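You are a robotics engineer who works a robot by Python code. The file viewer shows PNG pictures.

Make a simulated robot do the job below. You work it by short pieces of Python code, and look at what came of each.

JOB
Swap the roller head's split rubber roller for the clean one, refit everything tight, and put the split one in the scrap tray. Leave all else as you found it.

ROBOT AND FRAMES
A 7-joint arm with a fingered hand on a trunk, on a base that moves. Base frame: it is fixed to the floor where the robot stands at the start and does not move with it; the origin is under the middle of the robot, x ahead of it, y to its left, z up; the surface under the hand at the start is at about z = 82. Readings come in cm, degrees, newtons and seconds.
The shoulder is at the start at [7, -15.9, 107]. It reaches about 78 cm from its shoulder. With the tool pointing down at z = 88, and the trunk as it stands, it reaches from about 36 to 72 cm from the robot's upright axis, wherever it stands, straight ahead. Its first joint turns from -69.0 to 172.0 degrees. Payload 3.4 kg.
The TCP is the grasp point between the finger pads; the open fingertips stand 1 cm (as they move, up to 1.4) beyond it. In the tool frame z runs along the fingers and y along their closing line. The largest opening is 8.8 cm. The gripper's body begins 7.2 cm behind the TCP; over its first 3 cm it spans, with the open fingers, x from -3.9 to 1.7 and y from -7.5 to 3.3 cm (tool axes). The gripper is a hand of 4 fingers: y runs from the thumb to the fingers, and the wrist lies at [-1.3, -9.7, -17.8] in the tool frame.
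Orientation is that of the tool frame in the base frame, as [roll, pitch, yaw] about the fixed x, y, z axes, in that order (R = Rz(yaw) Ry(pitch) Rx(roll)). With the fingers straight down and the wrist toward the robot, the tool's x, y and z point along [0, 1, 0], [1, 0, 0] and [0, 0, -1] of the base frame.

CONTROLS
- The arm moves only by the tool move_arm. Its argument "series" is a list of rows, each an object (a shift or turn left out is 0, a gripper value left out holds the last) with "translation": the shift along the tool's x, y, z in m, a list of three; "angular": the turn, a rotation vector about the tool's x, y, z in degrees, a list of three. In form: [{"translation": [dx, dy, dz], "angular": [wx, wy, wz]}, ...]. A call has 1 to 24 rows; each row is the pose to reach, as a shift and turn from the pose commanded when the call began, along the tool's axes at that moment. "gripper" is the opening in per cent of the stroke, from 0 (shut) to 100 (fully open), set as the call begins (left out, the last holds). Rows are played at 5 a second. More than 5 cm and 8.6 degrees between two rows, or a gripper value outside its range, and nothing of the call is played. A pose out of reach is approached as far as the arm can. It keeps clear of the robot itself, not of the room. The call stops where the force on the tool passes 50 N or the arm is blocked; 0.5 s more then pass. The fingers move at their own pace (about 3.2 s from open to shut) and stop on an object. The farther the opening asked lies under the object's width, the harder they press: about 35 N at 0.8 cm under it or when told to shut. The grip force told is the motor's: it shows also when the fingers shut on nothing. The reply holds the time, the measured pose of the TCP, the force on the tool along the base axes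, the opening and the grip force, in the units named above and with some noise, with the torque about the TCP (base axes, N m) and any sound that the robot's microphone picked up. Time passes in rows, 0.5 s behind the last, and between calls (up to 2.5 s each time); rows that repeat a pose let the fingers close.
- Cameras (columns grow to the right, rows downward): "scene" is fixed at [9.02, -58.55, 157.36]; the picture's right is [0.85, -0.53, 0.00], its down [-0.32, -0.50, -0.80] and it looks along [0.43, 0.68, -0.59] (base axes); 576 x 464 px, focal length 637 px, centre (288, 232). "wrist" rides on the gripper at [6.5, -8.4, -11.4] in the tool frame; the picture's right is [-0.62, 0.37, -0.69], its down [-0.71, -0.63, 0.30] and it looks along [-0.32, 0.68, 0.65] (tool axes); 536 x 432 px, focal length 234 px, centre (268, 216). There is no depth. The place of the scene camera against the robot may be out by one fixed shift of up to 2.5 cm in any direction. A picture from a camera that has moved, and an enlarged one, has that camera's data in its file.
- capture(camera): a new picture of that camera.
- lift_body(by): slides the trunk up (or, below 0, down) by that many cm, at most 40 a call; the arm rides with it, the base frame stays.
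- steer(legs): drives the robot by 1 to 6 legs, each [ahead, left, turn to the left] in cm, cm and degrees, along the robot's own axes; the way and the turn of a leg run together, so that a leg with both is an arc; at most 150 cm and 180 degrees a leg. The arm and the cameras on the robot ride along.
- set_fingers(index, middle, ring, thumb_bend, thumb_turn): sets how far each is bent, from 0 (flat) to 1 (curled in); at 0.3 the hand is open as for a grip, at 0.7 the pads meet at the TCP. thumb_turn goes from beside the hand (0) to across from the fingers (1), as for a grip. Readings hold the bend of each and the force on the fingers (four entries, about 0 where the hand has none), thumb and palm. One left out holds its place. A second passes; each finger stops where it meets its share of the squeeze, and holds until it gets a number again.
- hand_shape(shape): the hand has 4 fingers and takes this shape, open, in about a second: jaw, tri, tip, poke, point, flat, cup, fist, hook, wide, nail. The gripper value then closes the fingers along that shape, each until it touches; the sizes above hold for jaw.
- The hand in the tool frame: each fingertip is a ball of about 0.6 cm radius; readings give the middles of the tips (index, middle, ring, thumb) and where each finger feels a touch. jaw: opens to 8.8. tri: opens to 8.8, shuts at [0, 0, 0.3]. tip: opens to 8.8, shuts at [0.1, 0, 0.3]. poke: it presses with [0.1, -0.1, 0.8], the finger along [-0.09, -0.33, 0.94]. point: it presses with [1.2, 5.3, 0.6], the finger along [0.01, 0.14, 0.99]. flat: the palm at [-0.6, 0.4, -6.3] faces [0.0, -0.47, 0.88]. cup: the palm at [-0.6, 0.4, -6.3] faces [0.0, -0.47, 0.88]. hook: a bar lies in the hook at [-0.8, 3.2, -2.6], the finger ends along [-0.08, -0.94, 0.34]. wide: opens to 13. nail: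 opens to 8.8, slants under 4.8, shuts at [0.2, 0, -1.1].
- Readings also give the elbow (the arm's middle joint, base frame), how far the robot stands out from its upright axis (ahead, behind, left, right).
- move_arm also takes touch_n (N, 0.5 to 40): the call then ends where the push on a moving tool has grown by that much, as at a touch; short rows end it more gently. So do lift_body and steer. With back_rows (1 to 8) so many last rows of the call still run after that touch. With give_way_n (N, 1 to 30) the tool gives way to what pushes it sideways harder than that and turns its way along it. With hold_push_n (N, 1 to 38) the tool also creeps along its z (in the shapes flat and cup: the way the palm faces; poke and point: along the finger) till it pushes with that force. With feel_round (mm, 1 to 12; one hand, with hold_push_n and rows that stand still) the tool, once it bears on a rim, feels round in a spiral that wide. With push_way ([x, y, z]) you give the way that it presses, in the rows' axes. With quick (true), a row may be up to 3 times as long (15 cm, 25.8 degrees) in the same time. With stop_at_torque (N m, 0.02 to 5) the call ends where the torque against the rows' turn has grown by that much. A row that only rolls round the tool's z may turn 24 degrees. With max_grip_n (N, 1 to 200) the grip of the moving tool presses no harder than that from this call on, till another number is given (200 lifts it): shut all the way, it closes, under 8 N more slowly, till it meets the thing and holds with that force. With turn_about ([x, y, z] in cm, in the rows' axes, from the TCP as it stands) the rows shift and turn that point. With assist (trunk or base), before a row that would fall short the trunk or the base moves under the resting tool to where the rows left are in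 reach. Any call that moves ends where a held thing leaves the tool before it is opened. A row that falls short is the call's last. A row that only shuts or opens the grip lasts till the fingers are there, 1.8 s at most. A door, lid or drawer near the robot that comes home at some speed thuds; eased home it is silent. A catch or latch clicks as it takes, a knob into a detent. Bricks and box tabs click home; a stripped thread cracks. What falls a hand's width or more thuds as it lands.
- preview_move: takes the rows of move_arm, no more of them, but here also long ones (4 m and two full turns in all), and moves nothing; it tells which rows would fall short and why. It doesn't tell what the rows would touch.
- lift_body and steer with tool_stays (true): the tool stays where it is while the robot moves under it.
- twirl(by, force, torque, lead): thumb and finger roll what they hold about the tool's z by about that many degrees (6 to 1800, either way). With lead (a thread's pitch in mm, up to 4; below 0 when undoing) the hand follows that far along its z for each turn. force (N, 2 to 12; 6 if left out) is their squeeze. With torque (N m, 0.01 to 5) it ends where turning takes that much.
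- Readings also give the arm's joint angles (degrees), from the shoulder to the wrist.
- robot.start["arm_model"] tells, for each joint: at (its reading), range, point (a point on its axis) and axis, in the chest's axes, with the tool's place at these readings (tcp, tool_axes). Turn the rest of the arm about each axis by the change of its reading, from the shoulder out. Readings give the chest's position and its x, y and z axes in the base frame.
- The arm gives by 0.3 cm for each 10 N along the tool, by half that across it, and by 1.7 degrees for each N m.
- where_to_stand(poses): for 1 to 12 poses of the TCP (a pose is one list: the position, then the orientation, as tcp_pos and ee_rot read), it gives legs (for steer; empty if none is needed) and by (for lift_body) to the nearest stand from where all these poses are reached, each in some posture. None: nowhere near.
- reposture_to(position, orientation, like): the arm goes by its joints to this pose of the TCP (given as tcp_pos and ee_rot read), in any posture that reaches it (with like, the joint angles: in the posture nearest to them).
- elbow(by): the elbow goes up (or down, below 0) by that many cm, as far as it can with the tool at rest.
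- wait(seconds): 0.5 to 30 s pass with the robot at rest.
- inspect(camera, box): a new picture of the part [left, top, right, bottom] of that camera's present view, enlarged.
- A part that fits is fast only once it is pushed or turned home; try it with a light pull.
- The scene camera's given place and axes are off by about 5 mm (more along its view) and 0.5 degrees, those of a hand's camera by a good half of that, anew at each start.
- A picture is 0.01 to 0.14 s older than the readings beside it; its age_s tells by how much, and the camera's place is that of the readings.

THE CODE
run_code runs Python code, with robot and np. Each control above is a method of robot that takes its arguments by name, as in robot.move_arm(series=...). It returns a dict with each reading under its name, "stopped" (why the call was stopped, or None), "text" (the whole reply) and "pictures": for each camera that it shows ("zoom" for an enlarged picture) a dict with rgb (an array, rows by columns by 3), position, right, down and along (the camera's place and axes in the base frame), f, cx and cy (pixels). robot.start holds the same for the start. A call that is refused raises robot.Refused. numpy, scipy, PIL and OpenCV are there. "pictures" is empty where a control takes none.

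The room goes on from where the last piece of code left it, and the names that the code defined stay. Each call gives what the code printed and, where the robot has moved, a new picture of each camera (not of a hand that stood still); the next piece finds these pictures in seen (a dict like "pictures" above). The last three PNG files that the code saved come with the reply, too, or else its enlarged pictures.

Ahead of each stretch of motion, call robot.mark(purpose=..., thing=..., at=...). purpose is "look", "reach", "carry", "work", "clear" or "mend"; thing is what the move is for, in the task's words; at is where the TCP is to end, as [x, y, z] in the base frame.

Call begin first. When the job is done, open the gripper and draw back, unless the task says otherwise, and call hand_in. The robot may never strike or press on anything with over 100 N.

Request:
begin()

```text
The code runs in /workdir/runs/start0.
t: 0.0
tcp_pos: [54.88, 2.79, 99.97]
ee_rot: [-179.9, 0.0, 90.0]
contact_force: [-1.0, -0.5, 0.3]
torque: [0.02, 0.05, 0.03]
finger_gap: 8.76
finger_force: 0.1
shape: jaw
bend: [0.3, 0.3, 0.3, 0.3, 0.97]
finger forces: [0.1, 0.1, 0.0, 0.0, 0.1, 0.0]
fingertips: [[0.5, 4.94, 0.12], [-0.86, 4.95, 0.34], [-2.24, 5.02, -0.03], [-0.05, -5.03, 0.15]]
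joint angles: [152.4, -5.9, 26.8, 93.8, -44.7, -31.5, 57.5]
elbow: [22.07, -12.07, 130.26]
trunk travel left (down, up): [-69.2, 14.8]
robot x, y, heading: [0.15, -0.16, 0.1]
stands out: [61.2, 22.5, 22.7, 22.7]
chest position: [0.04, -0.1, 107.05]
chest axes: [[1.0, 0.0, -0.0006], [0.0, 1.0, 0.0004], [0.0006, -0.0004, 1.0]]
at 0 s; pictures: scene, wrist
```

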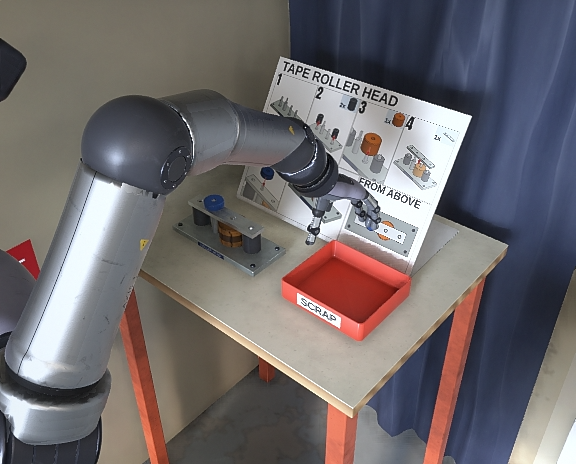

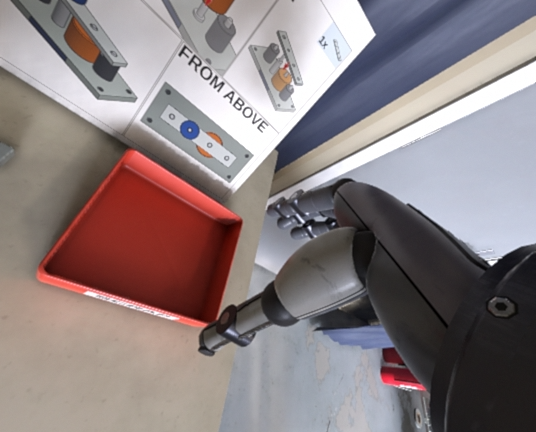

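```python
from PIL import Image
import json
def sv(p,name): Image.fromarray(p['rgb']).save(name)
for k,v in robot.start.items():
    if k not in('pictures','text'): print(k,v)
for k,p in robot.start['pictures'].items(): print(k,{a:b for a,b in p.items() if a!='rgb'})
r=robot.inspect(camera='scene',box=[160,170,300,290]); print(r['text']); sv(r['pictures']['zoom'],'a.png'); print({a:b for a,b in r['pictures']['zoom'].items() if a!='rgb'}, r['pictures']['zoom']['rgb'].shape)
z_head=r['pictures']['zoom']
r=robot.inspect(camera='scene',box=[230,50,480,280]); sv(r['pictures']['zoom'],'b.png')
r=robot.inspect(camera='wrist',box=[0,0,380,220]); sv(r['pictures']['zoom'],'c.png')
```

```text
stopped None
t 0.0
tcp_pos [54.88, 2.79, 99.97]
ee_rot [-179.9, 0.0, 90.0]
contact_force [-1.0, -0.5, 0.3]
torque [0.02, 0.05, 0.03]
finger_gap 8.76
finger_force 0.1
shape jaw
bend [0.3, 0.3, 0.3, 0.3, 0.97]
finger forces [0.1, 0.1, 0.0, 0.0, 0.1, 0.0]
fingertips [[0.5, 4.94, 0.12], [-0.86, 4.95, 0.34], [-2.24, 5.02, -0.03], [-0.05, -5.03, 0.15]]
joint angles [152.4, -5.9, 26.8, 93.8, -44.7, -31.5, 57.5]
elbow [22.07, -12.07, 130.26]
trunk travel left (down, up) [-69.2, 14.8]
robot x, y, heading [0.15, -0.16, 0.1]
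stands out [61.2, 22.5, 22.7, 22.7]
chest position [0.04, -0.1, 107.05]
chest axes [[1.0, 0.0, -0.0006], [0.0, 1.0, 0.0004], [0.0006, -0.0004, 1.0]]
arm_model {'at': [152.42, -5.92, 26.83, 93.82, -44.74, -31.49, 57.51], 'range': [[-66.0, 170.0], [-23.0, 147.0], [-147.0, 147.0], [2.0, 144.0], [-164.0, 164.0], [-115.0, 115.0], [-172.0, 172.0]], 'point': [[6.94, -9.17, 0.04], [6.94, -15.83, 0.04], [10.8, -14.96, 7.44], [22.0, -11.65, 23.41], [30.36, -7.15, 21.05], [45.01, 1.61, 10.87], [48.32, 1.62, 6.48]], 'axis': [[0.0, -1.0, 0.0004], [0.8866, -0.0002, -0.4625], [0.46, 0.1036, 0.8818], [-0.4428, 0.8876, 0.1267], [0.7373, 0.4409, -0.5119], [0.6737, -0.5367, 0.508], [0.6022, 0.0002, -0.7983]], 'slides': [False, False, False, False, False, False, False], 'tcp': [54.71, 2.88, -6.91], 'tool_axes': [[-0.0005, 1.0, -0.0001], [1.0, 0.0005, 0.0005], [0.0005, -0.0001, -1.0]]}
scene {'position': array([  9.02, -58.55, 157.36]), 'right': array([ 0.8469, -0.5317,  0.    ]), 'down': array([-0.3162, -0.5037, -0.8039]), 'along': array([ 0.4274,  0.6809, -0.5947]), 'f': 637.4, 'cx': 288.0, 'cy': 232.0, 'age_s': 0.1}
wrist {'position': array([ 46.38,   9.3 , 111.45]), 'right': array([ 0.3701, -0.6203,  0.6916]), 'down': array([-0.6314, -0.714 , -0.3026]), 'along': array([ 0.6814, -0.3247, -0.6559]), 'f': 234.5, 'cx': 268.0, 'cy': 216.0, 'age_s': 0.027}
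3.87 times; it has an f, cx and cy of its own
{'position': array([  9.02, -58.55, 157.36]), 'right': array([ 0.8469, -0.5317,  0.    ]), 'down': array([-0.3162, -0.5037, -0.8039]), 'along': array([ 0.4274,  0.6809, -0.5947]), 'f': 2464.7, 'cx': 512.3, 'cy': 239.7, 'age_s': 0.1} (464, 576, 3)
at 0 s; pictures: a.png, b.png, c.png
```

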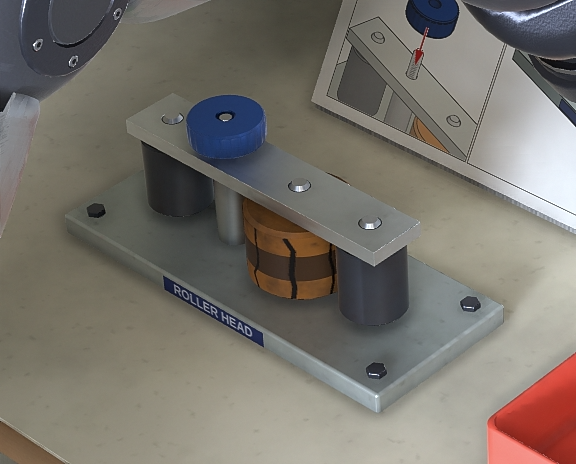

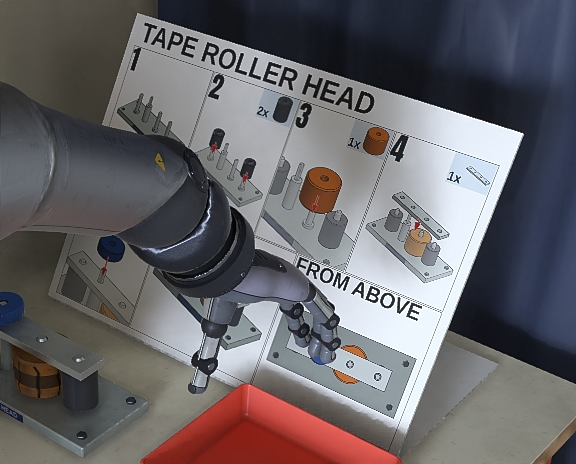

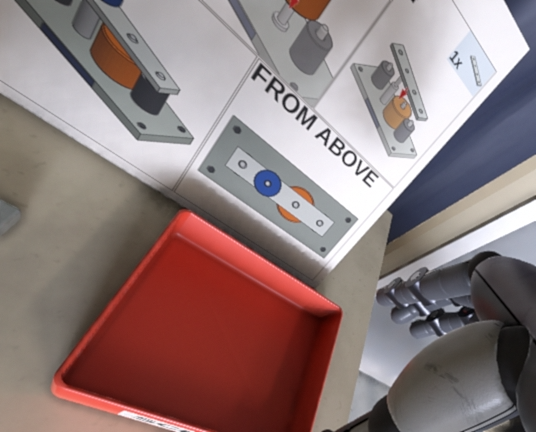

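```python
def ray(p,u,v):
    d=np.array(p['along'])+np.array(p['right'])*(u-p['cx'])/p['f']+np.array(p['down'])*(v-p['cy'])/p['f']
    return np.array(p['position']),d/np.linalg.norm(d)
def onz(p,u,v,z):
    o,d=ray(p,u,v); return o+d*(z-o[2])/d[2]
def proj(p,X):
    X=np.asarray(X,float)-np.array(p['position'])
    a=X@np.array(p['along'])
    return np.stack([p['cx']+p['f']*(X@np.array(p['right']))/a,p['cy']+p['f']*(X@np.array(p['down']))/a],-1)
def tri(obs):
    A=np.zeros((3,3));b=np.zeros(3)
    for p,u,v in obs:
        o,d=ray(p,u,v);M=np.eye(3)-np.outer(d,d);A+=M;b+=M@o
    X=np.linalg.solve(A,b)
    return X,[np.round(proj(p,X)-[u,v],1) for p,u,v in obs]
def zoom(cam,box,name=None,up=1):
    p=robot.inspect(camera=cam,box=box)['pictures']['zoom']
    if name:
        im=Image.fromarray(p['rgb'])
        if up!=1: im=im.resize((im.width*up,im.height*up),Image.LANCZOS)
        im.save(name)
    return p
np.set_printoptions(precision=2,suppress=True)
S0=robot.start['pictures']['scene'];W0=robot.start['pictures']['wrist']
for n,(u,v) in dict(c1=(354,411),c2=(508,246),c3=(140,270)).items(): print(n,onz(S0,u,v,82))
for n,(u,v) in dict(c1=(379,413),c2=(503,321),c3=(67,230)).items(): print(n,onz(z_head,u,v,82))
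zA=zoom('scene',[180,185,276,262],'a.png',2)
zB=zoom('scene',[330,100,426,177],'b.png',2)
zC=zoom('scene',[90,180,230,300],'c.png')
```

```text
c1 [ 48.18 -14.06  82.  ]
c2 [96.74  1.3  82.  ]
c3 [33.87 32.25 82.  ]
c1 [50.61 19.47 82.  ]
c2 [59.22 22.28 82.  ]
c3 [44.13 40.69 82.  ]
at 0 s; pictures: a.png, b.png, c.png
```

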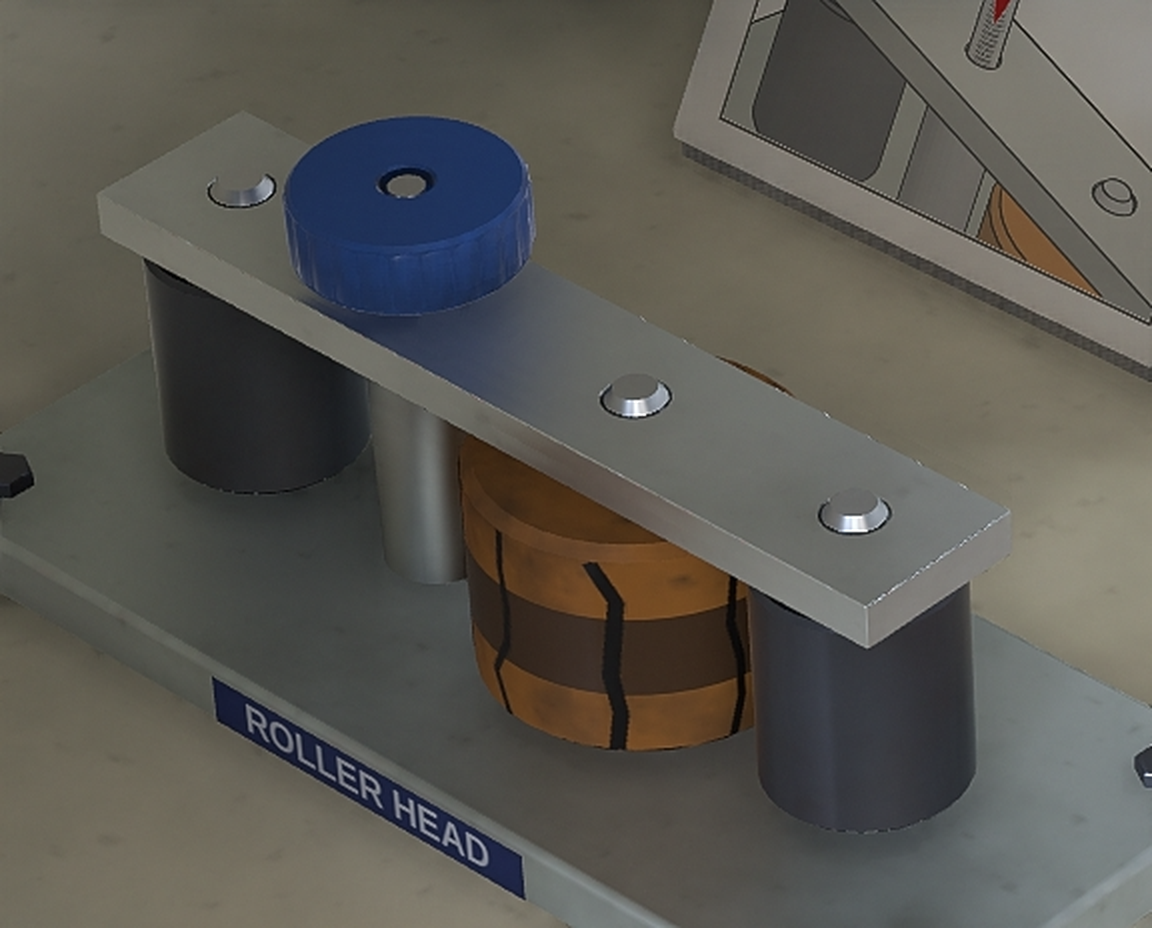

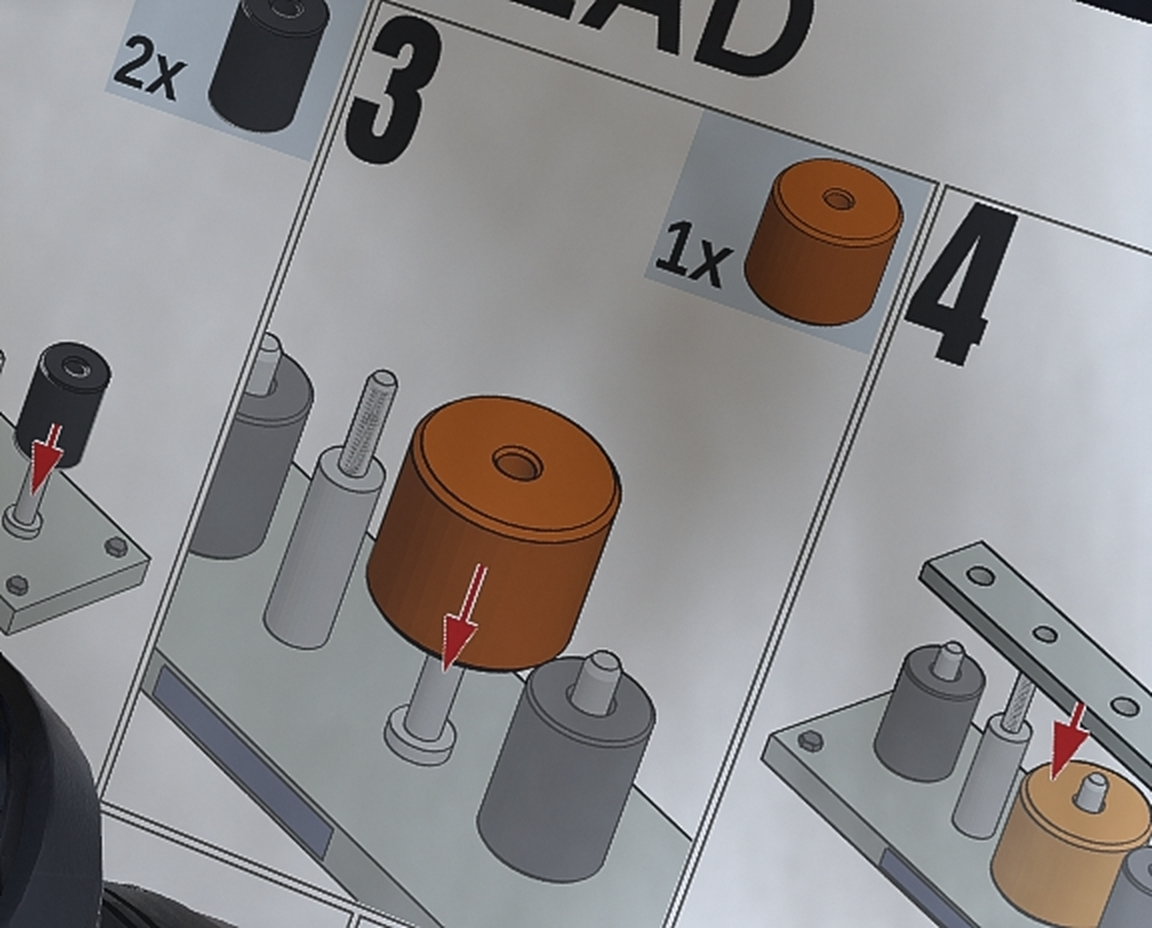

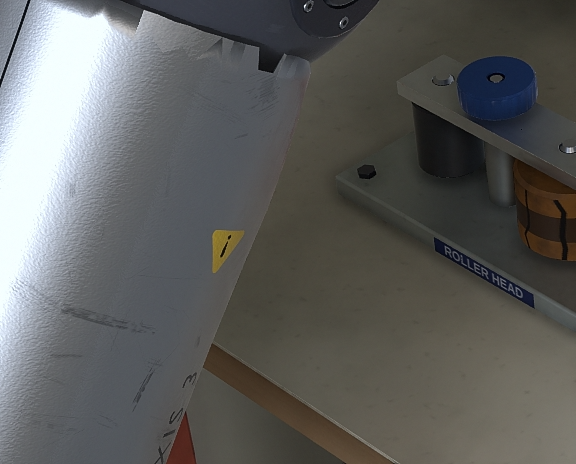

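```python
from scipy.spatial.transform import Rotation as Rot
from PIL import ImageDraw
def Rm(e): return Rot.from_euler('xyz',e,degrees=True).as_matrix()
def tipsW(r): return np.array(r['tcp_pos'])+np.array(r['fingertips'])@Rm(r['ee_rot']).T
def draw(p,pts,name,up=2,col='lime',rad=3):
    im=Image.fromarray(p['rgb']).resize((p['rgb'].shape[1]*up,p['rgb'].shape[0]*up),Image.LANCZOS);d=ImageDraw.Draw(im)
    for X in pts:
        u,v=proj(p,X)*up; d.ellipse([u-rad,v-rad,u+rad,v+rad],outline=col)
    im.save(name)
zH=zoom('scene',[295,180,391,257])
draw(zH,tipsW(robot.start),'a.png')
draw(W0,tipsW(robot.start),'b.png')
zT=zoom('scene',[270,230,420,350],'c.png',2)
print(onz(S0,165,445,0),onz(S0,260,365,0),onz(S0,266,382,0))
print(tipsW(robot.start))
```

```text
[37.87 53.58  0.  ] [75.94 65.11  0.  ] [74.01 58.03  0.  ]
[[59.82  3.29 99.84]
 [59.83  1.93 99.62]
 [59.9   0.55 99.99]
 [49.85  2.74 99.83]]
at 0 s; pictures: a.png, b.png, c.png
```

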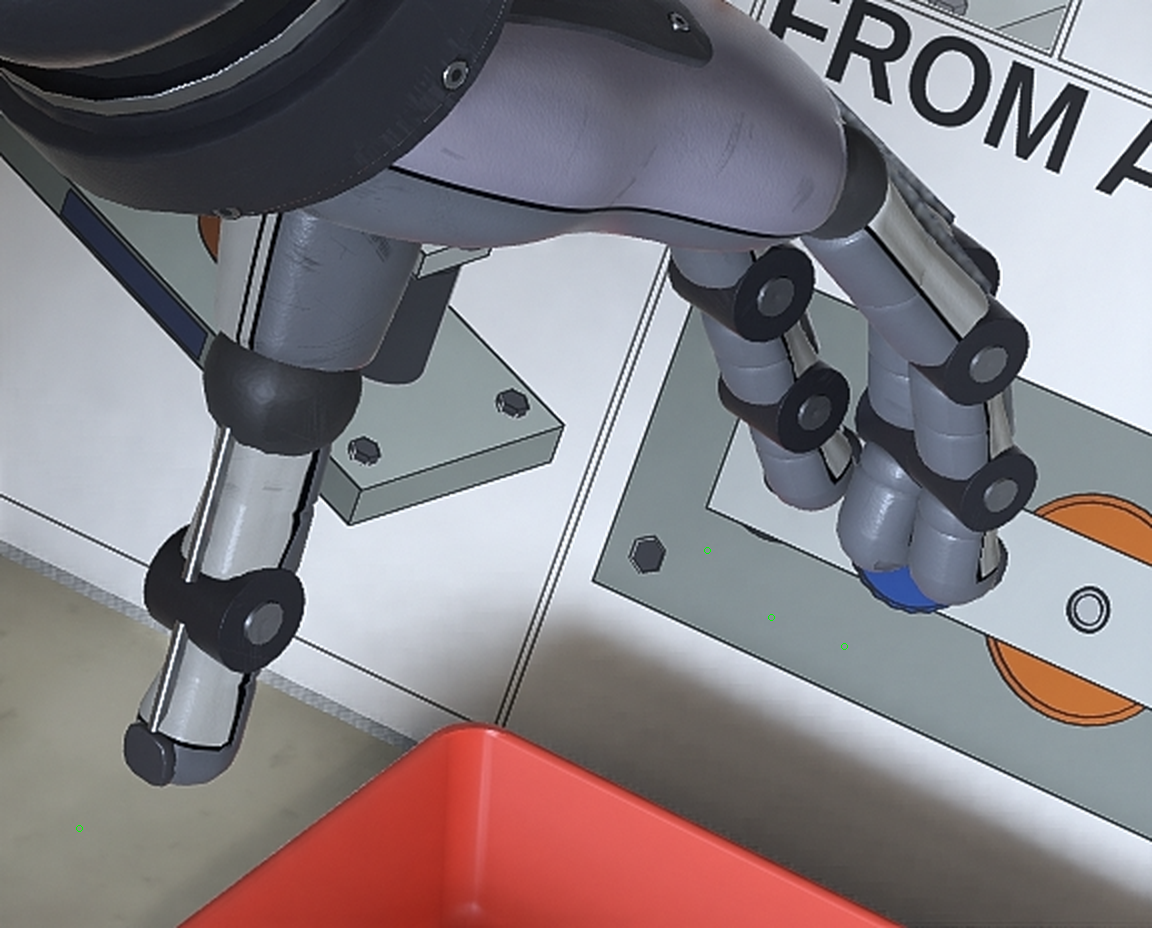

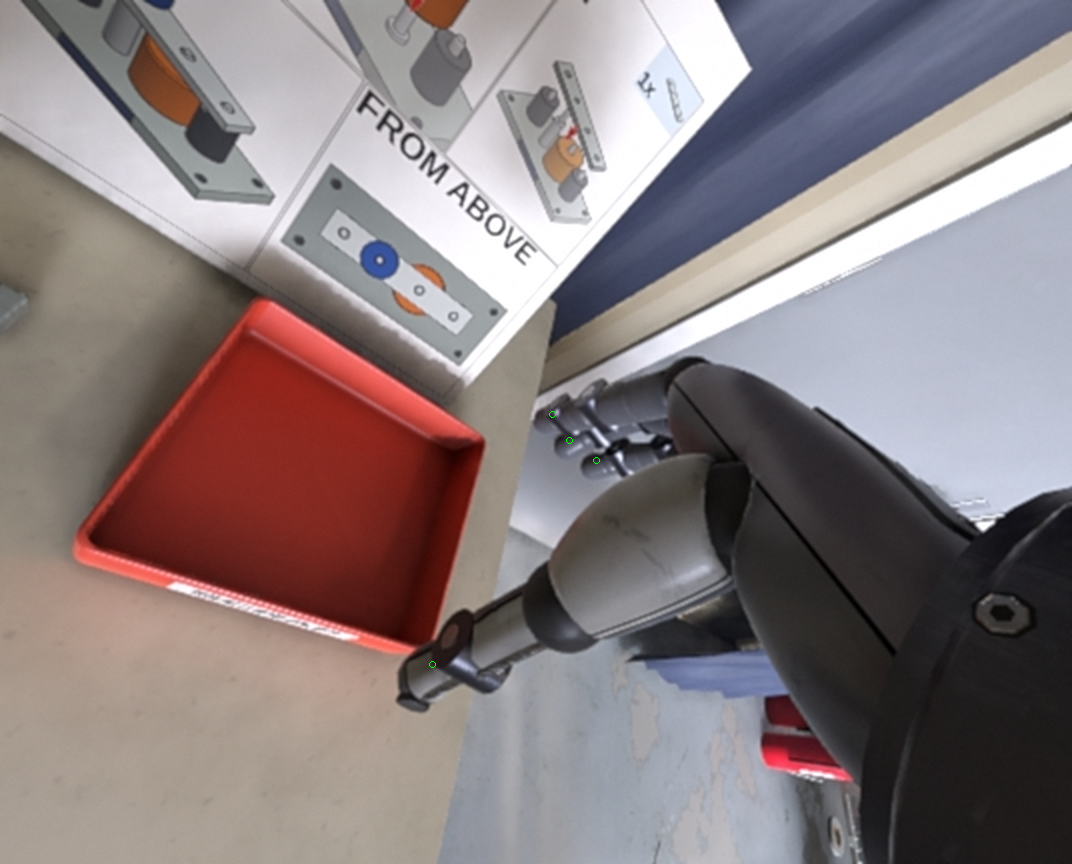

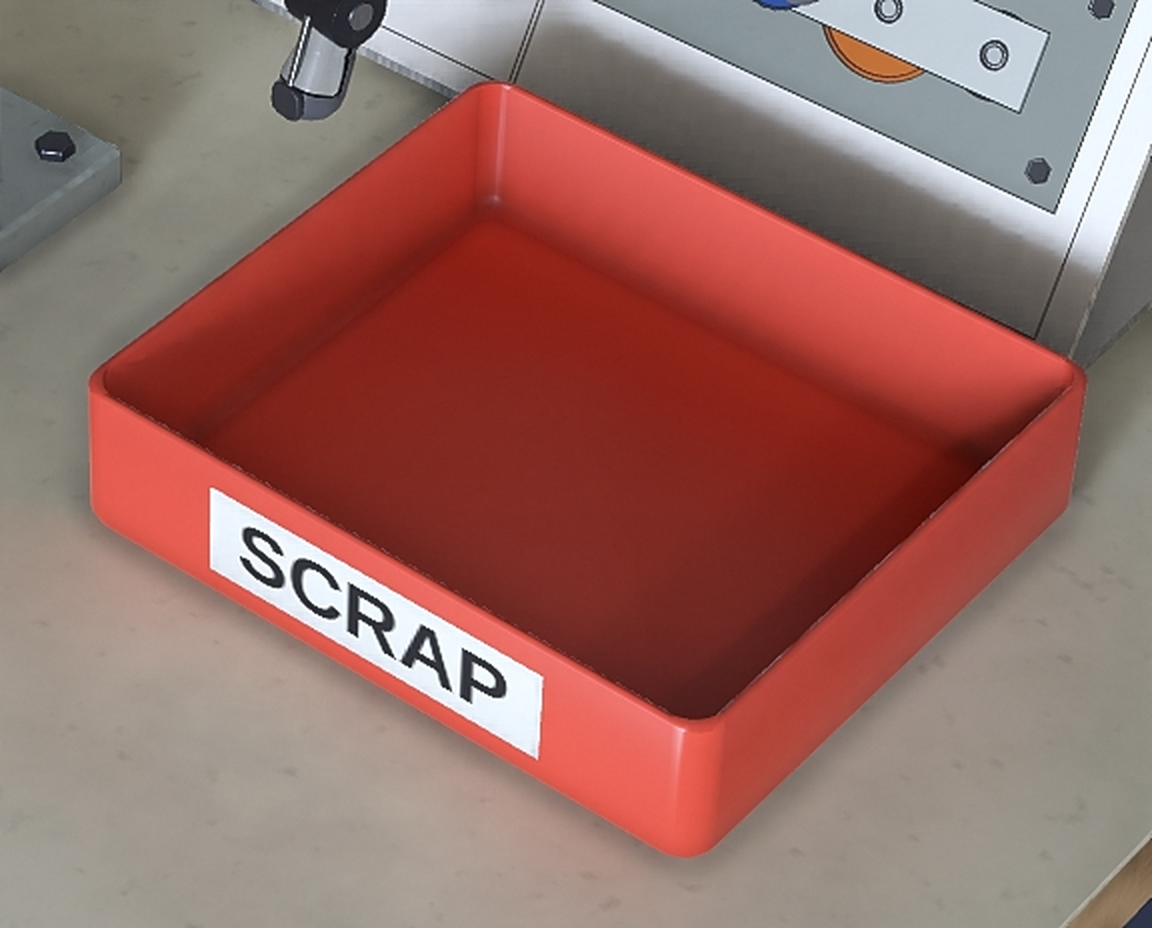

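```python
zS1=zoom('scene',[340,95,480,265],'a.png',2)
zW1=zoom('wrist',[120,0,390,215],'b.png',2)
print(zS1['rgb'].shape,zW1['rgb'].shape)
```

```text
(464, 576, 3) (432, 536, 3)
at 0 s; pictures: a.png, b.png
```

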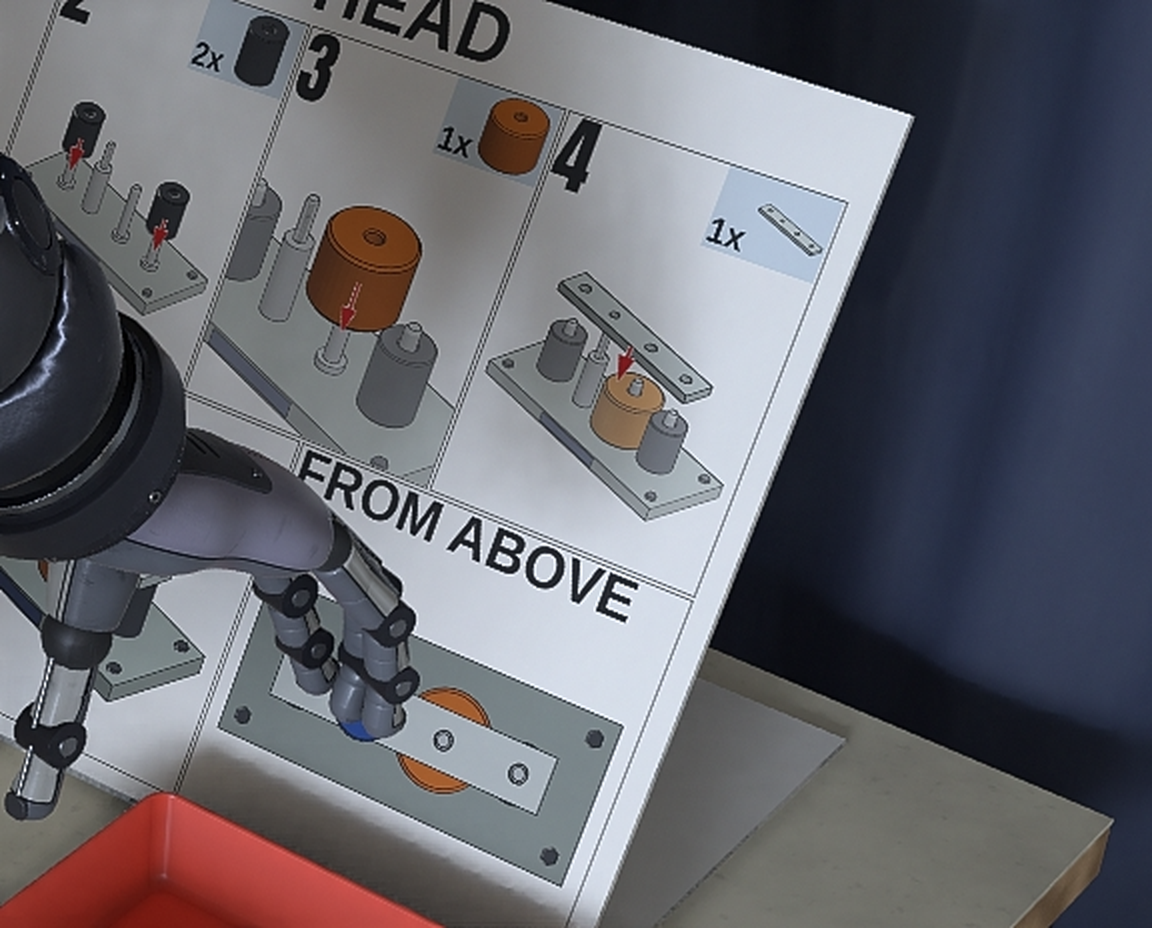

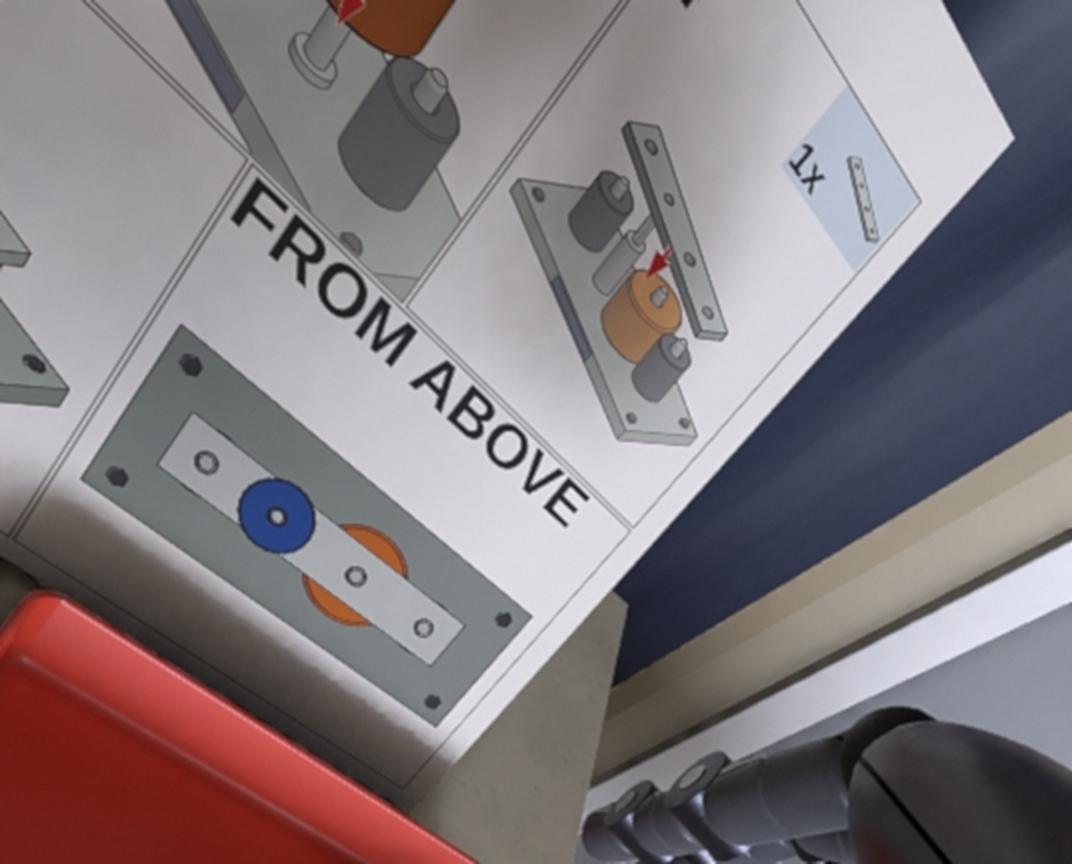

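```python
from scipy.optimize import least_squares
pairs=[((914,117),(1014,138)),((847,203),(920,201)),((508,363),(538,194)),((651,496),(631,417)),((705,479),(685,423)),((595,738),(503,619)),((549,856),(433,701)),((242,715),(117,476)),((443,740),(356,576)),((518,774),(424,627)),((181,646),(33,363)),((585,288),(651,147)),((686,379),(708,312)),((1113,820),(628,602))]
def shifted(p,t,w=(0,0,0)):
    q=dict(p);R=Rot.from_rotvec(np.radians(w)).as_matrix()
    q['position']=np.array(p['position'])+t
    for k in('right','down','along'): q[k]=R@np.array(p[k])
    return q
tp=tipsW(robot.start); tobs=[(808,465),(884,530),(957,562),(188,742)]
def res(x):
    s=shifted(zS1,x[:3],x[3:6]);o=[]
    for a,b in pairs:
        X,_=tri([(s,a[0]/2,a[1]/2),(zW1,b[0]/2,b[1]/2)])
        o+=list((proj(zW1,X)-np.array(b)/2)/4)
    h=shifted(zH,x[:3],x[3:6])
    for X,uv in zip(tp,tobs): o+=list((proj(h,X)-np.array(uv)/2)/6)
    o+=list(x[:3]/1.5)+list(x[3:6]/0.4)
    return o
sol=least_squares(res,np.zeros(6));print(sol.x,np.round(sol.fun,1))
sc=sol.x
def SC(p): return shifted(p,sc[:3],sc[3:6])
U=np.array([np.cos(np.radians(17.2)),np.sin(np.radians(17.2)),0]);V=np.array([-U[1],U[0],0])
for a,b in pairs:
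    X,e=tri([(SC(zS1),a[0]/2,a[1]/2),(zW1,b[0]/2,b[1]/2)]);print(X,round(X@U,1),round(X@V,1),e)
for a,b in [((90,380),(75,550)),((492,82),(258,298)),((1086,372),(486,440))]:
    X,e=tri([(SC(zT),a[0]/2,a[1]/2),(W0,b[0]/2,b[1]/2)]);print('tray',X,round(X@U,1),round(X@V,1),e)
X,e=tri([(SC(zT),120/2,148/2),(W0,28/2,297/2)]);print('base corner',X,e)
for n,(u,v) in dict(c1=(379,413),c2=(503,321),c3=(67,230),card=(310,103)).items():
    X=onz(SC(z_head),u,v,82);print(n,X,X@U,X@V)
```

```text
[-0.59  0.6  -0.62 -0.21  0.47  0.17] [-0.1  0.2  0.  -0.   0.1 -0.2  0.1 -0.2  0.1 -0.2  0.3 -0.4  0.3 -0.3
  0.5 -0.4  0.3 -0.4  0.3 -0.3  0.6 -0.5  0.1 -0.1  0.1 -0.2  0.1 -0.1
  0.7 -0.3 -0.2 -0.2 -0.1 -0.4  0.  -0.1 -0.4  0.4 -0.4 -0.5  1.2  0.4]
[ 85.04   7.63 108.38] 83.5 -17.9 [array([-0.2, -0.7]), array([-0.3,  0.8])]
[ 83.25   8.05 105.72] 81.9 -16.9 [array([-0.1, -0. ]), array([ 0.1, -0.1])]
[76.72 15.25 98.47] 77.8 -8.1 [array([-0.2,  0.6]), array([ 0.3, -0.8])]
[77.47  8.83 96.54] 76.6 -14.5 [array([-0.3,  0.9]), array([ 0.5, -0.9])]
[78.41  7.55 97.55] 77.1 -16.0 [array([-0.3,  0.9]), array([ 0.5, -0.8])]
[73.99  6.42 89.76] 72.6 -15.7 [array([-1.2,  2. ]), array([ 1.3, -1.5])]
[71.97  5.74 86.27] 70.4 -15.8 [array([-1.3,  1.6]), array([ 1.2, -1.2])]
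[68.27 17.44 86.08] 70.4 -3.5 [array([-1.7,  1.8]), array([ 2. , -1.7])]
[71.48 10.77 87.95] 71.5 -10.8 [array([-1.2,  1.7]), array([ 1.4, -1.5])]
[72.37  8.01 87.98] 71.5 -13.7 [array([-1.1,  1.5]), array([ 1.1, -1.2])]
[68.04 20.77 87.05] 71.1 -0.3 [array([-1.7,  2. ]), array([ 2.3, -2. ])]
[ 78.66  14.15 101.21] 79.3 -9.7 [array([-0.1,  0.4]), array([ 0.2, -0.6])]
[79.19  9.72 99.87] 78.5 -14.1 [array([-0.2,  0.6]), array([ 0.3, -0.6])]
[93.87  0.83 81.9 ] 89.9 -27.0 [array([-0.4,  0.6]), array([ 0.3, -0.3])]
tray [49.44 11.01 86.63] 50.5 -4.1 [array([-7.1,  0.6]), array([ 5.4, -1.7])]
tray [63.64 15.81 85.64] 65.5 -3.7 [array([-4.8,  3.5]), array([ 2.2, -1.2])]
tray [68.39 -0.08 86.09] 65.3 -20.3 [array([-2.7,  2.9]), array([ 0.8, -0.8])]
base corner [56.44 20.99 83.38] [array([-4.9,  0.8]), array([ 3.5, -0.3])]
c1 [48.51 18.65 82.  ] 51.852979417823306 3.4703042377078237
c2 [56.92 21.35 82.  ] 60.68402490116717 3.562204898029974
c3 [42.07 39.46 82.  ] 51.85940807311794 25.25894478616903
card [58.01 43.1  82.  ] 68.15623083080227 24.017319698767807
at 0 s; pictures: none, as the robot has not moved
```

```python
def onu(p,u,v,u0):
    o,d=ray(p,u,v); return o+d*(u0-o@U)/(d@U)
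def uv(X): return np.array([X@U,X@V,X[2]])
def W(u,s,z): return U*u+V*s+np.array([0,0,z])
for n,(u,v) in dict(pinL=(241,189),nut_top=(406,181),stud=(406,185),pinM=(636,397),pinMtop=(635,384),pinR=(854,513)).items():
    X=onu(SC(zA),u/2,v/2,56.3);print(n,X,uv(X))
for n,(u,v) in dict(a=(98,194),b=(244,111),c=(1011,510),d=(868,609)).items():
    X=onz(SC(zA),u/2,v/2,88.3);print(n,X,uv(X))
poses=[list(W(56.3,16.5,89))+[180,0,107.2],list(W(56.3,16.5,98))+[180,0,107.2],list(W(57,-12,86))+[180,0,107.2],list(W(56,31,84))+[180,0,107.2],list(W(45,10,83))+[180,0,107.2]]
print(robot.where_to_stand(poses=poses)['text'])
print(robot.where_to_stand(poses=poses[:2])['text'])
for q in [(165,445),(260,365),(266,382)]: print(uv(onz(SC(S0),*q,0)))
for q in [(354,411),(140,270)]: print(uv(onz(SC(S0),*q,82)))
z=zoom('scene',[0,200,300,464],'a.png',2)
draw(SC(S0),[W(u,s,82) for u in (40,45,50,55,60,65,70) for s in (28,32,36)],'b.png')
```

```text
pinL [47.45 37.1  88.25] [56.3  21.41 88.25]
nut_top [48.63 33.29 90.16] [56.3  17.42 90.16]
stud [48.63 33.3  90.08] [56.3  17.43 90.08]
pinM [50.07 28.62 88.29] [56.3  12.54 88.29]
pinMtop [50.07 28.63 88.54] [56.3  12.54 88.54]
pinR [51.44 24.22 88.29] [56.3   7.93 88.29]
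a [45.43 38.13 88.3 ] [54.68 22.99 88.3 ]
b [48.45 39.05 88.3 ] [57.83 22.98 88.3 ]
c [53.47 23.01 88.3 ] [57.88  6.17 88.3 ]
d [50.44 22.02 88.3 ] [54.7   6.12 88.3 ]
legs: [[0.0, 7.5, 0.0], [0.0, 0.0, 30.0]]
by: 0.0
legs: [[15.0, 15.0, 0.0]]
by: -10.0
[49.48 39.95  0.  ]
[88.71 39.61  0.  ]
[84.87 33.49  0.  ]
[ 40.   -27.31  82.  ]
[39.85 20.41 82.  ]
at 0 s; pictures: scene, wrist, a.png, b.png
```

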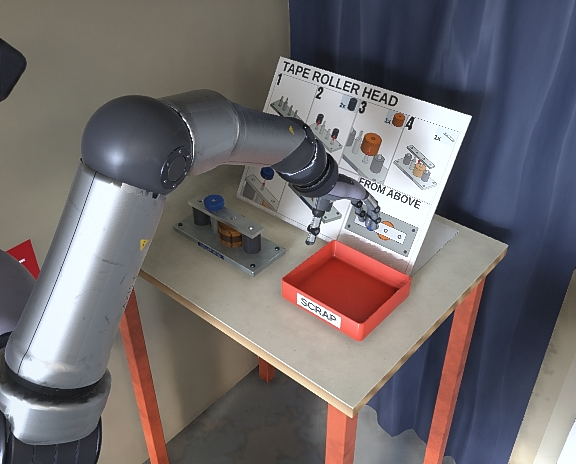

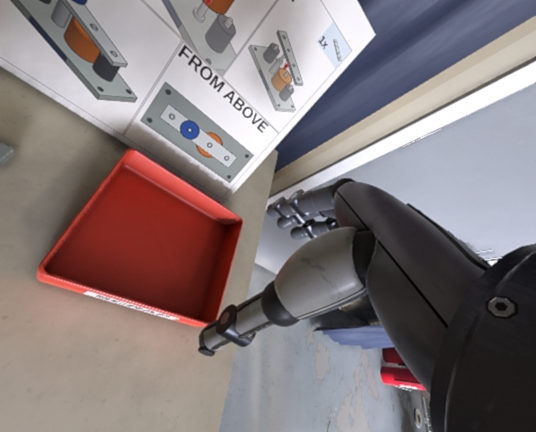

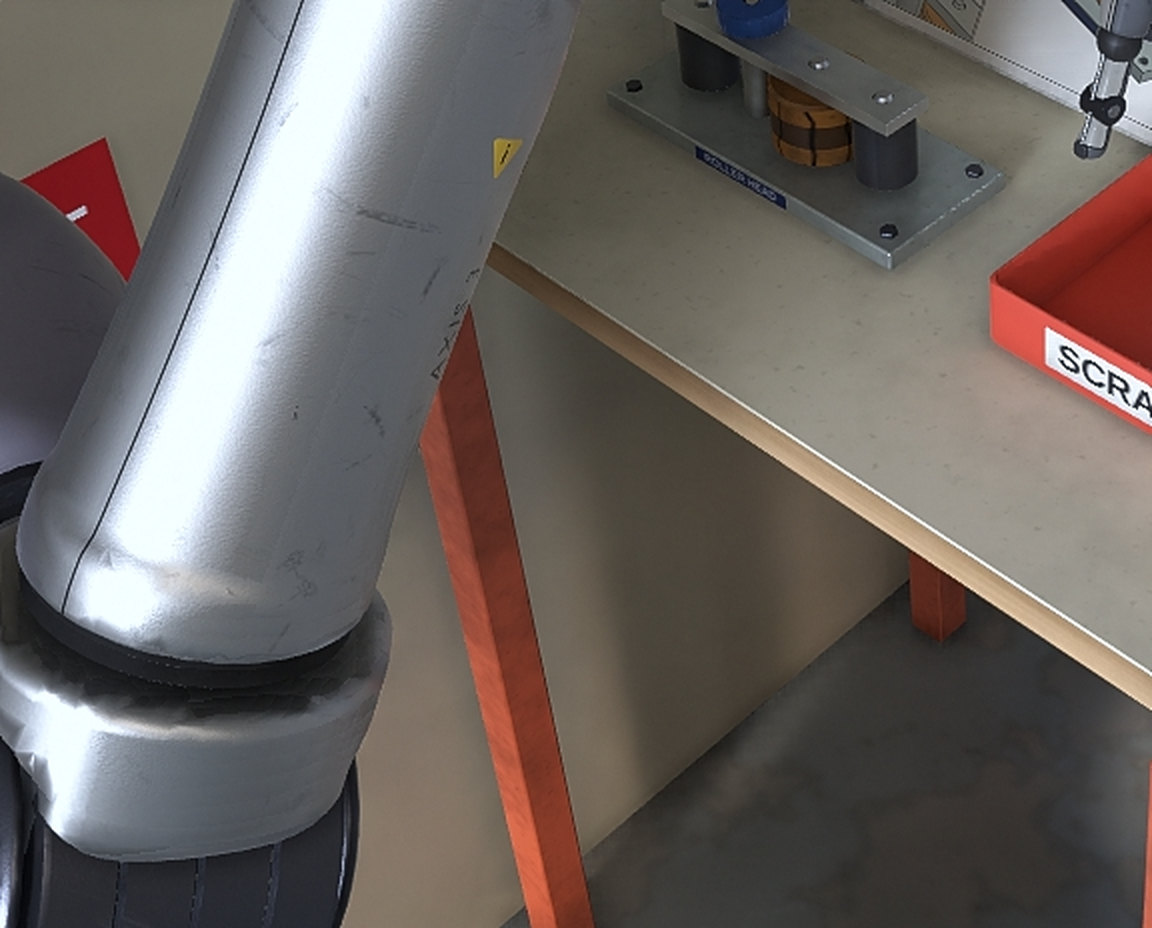

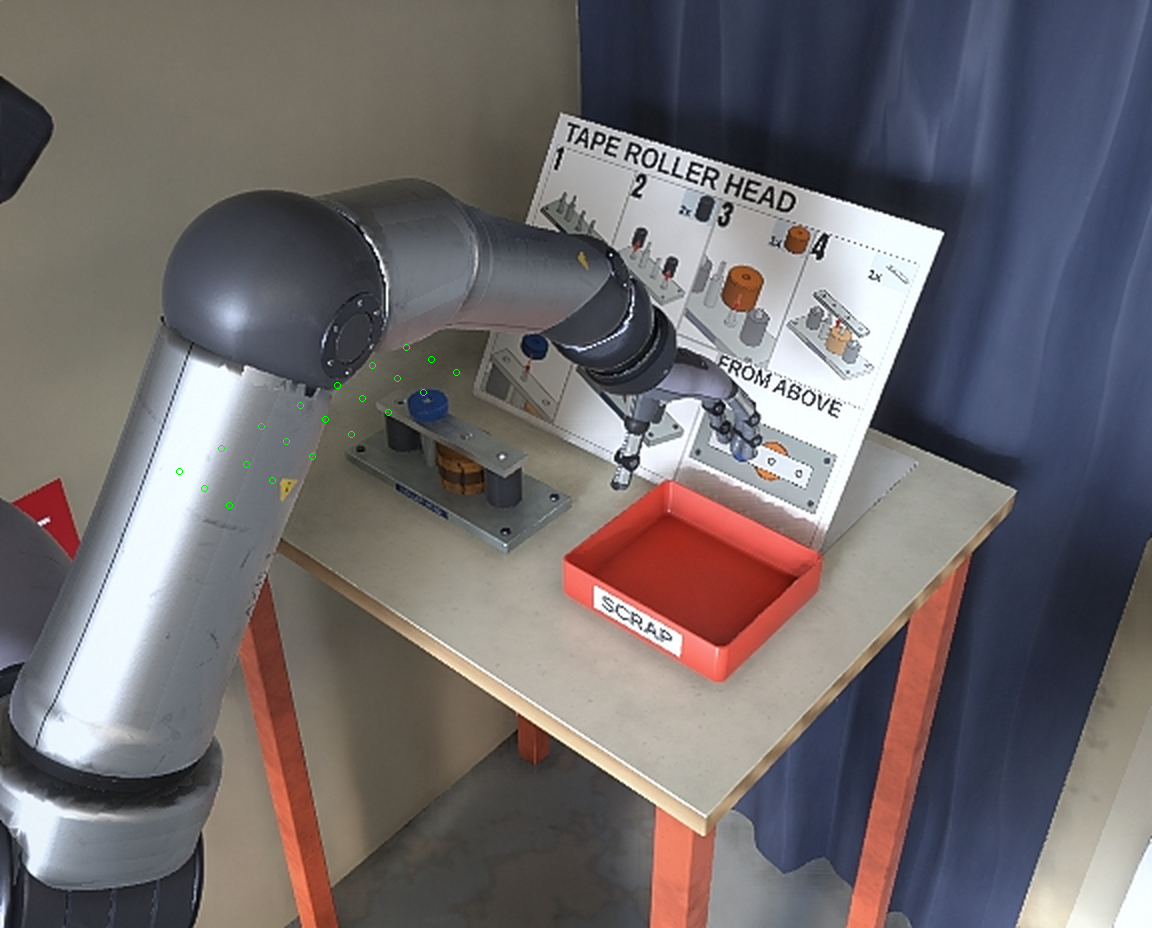

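```python
def ons(p,u,v,s0):
    o,d=ray(p,u,v); return o+d*(s0-o@V)/(d@V)
print(uv(ons(SC(S0),30,239,39.7)),uv(ons(SC(S0),40,272,39.7)))
z=zoom('wrist',[230,250,460,432],'a.png')
z=zoom('scene',[0,340,180,464],'b.png')
z=zoom('scene',[225,150,300,225],'c.png')
```

```text
[30.2 39.7 85.1] [30.14 39.7  77.13]
at 0 s; pictures: a.png, b.png, c.png
```

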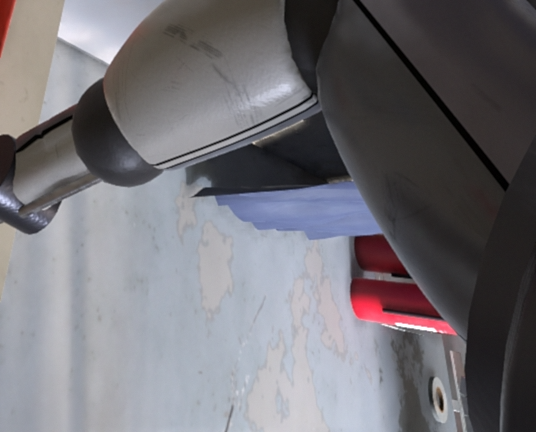

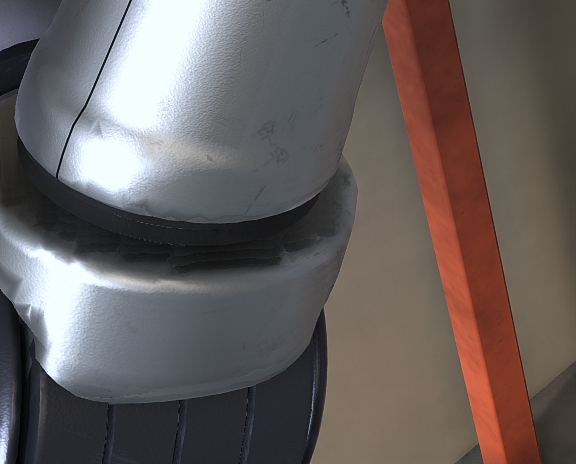

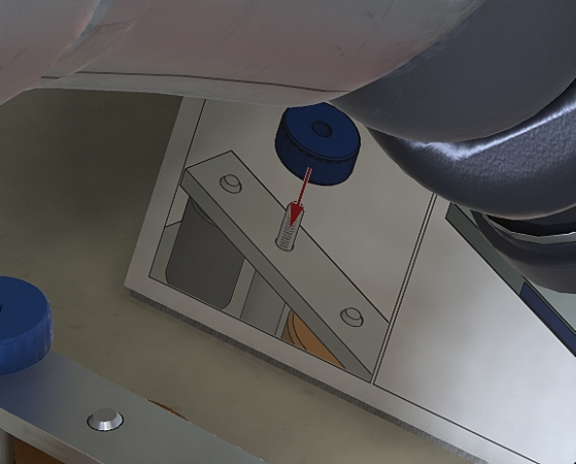

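```python
robot.mark(purpose='reach',thing='thumb nut of the roller head',at=[47.6,33.3,100.0])
r=robot.steer(legs=[[3,1,32]]);print(r['text']);last=r
LOG=[('start',robot.start),('steer',r)]
print(r['pictures'].keys())
```

```text
t: 2.2
tcp_pos: [47.55, 33.11, 99.99]
ee_rot: [-180.0, 0.0, 122.1]
contact_force: [-0.7, -0.2, 0.4]
torque: [0.02, -0.02, -0.03]
finger_gap: 8.78
finger_force: 0.0
shape: jaw
bend: [0.3, 0.3, 0.3, 0.3, 0.97]
finger forces: [0.0, 0.2, 0.0, 0.0, 0.1, 0.0]
fingertips: [[0.5, 4.94, 0.12], [-0.86, 4.95, 0.34], [-2.24, 5.02, -0.03], [-0.05, -5.03, 0.15]]
joint angles: [152.4, -5.9, 26.8, 93.8, -44.7, -31.5, 57.5]
elbow: [27.43, 3.65, 130.25]
trunk travel left (down, up): [-69.2, 14.8]
robot x, y, heading: [2.67, 2.09, 32.0]
stands out: [61.2, 24.4, 25.8, 26.4]
chest position: [2.54, 1.79, 106.98]
chest axes: [[0.8478, 0.5304, -0.0007], [-0.5304, 0.8478, 0.0005], [0.0009, 0.0, 1.0]]
dict_keys([])
at 2 s; pictures: scene, wrist
```

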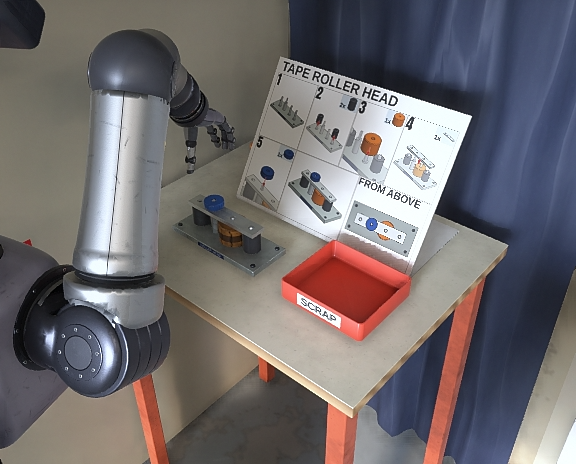

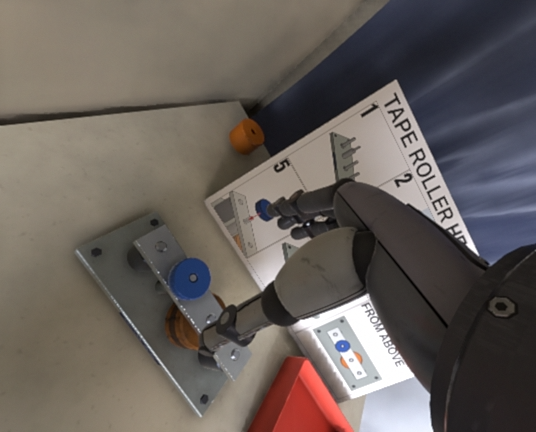

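```python
S1=seen['scene'];W1=seen['wrist'];r1=last
w1_rol=zoom('wrist',[190,85,300,175],'a.png',2)
w1_head=zoom('wrist',[60,205,290,425],'b.png',2)
s1_hand=zoom('scene',[160,105,256,182]);draw(SC(s1_hand),tipsW(last),'c.png')
print({a:b for a,b in W1.items() if a!='rgb'})
for z in (84.5,85,85.5,86): print(uv(onz(W1,252,131,z)))
print(uv(onz(W1,238,101,82)),uv(onz(W1,0,126,82)),uv(onz(W1,204,201,82.3)))
```

```text
{'position': array([ 37.  ,  34.21, 111.41]), 'right': array([ 0.64, -0.33,  0.69]), 'down': array([-0.16, -0.94, -0.3 ]), 'along': array([ 0.75,  0.09, -0.66]), 'f': 234.5, 'cx': 268.0, 'cy': 216.0, 'age_s': 0.028}
[84.62 31.05 84.5 ]
[83.89 30.88 85.  ]
[83.17 30.7  85.5 ]
[82.44 30.53 86.  ]
[89.26 38.75 82.  ] [52.47 38.7  82.  ] [67.66 23.65 82.3 ]
at 2 s; pictures: a.png, b.png, c.png
```

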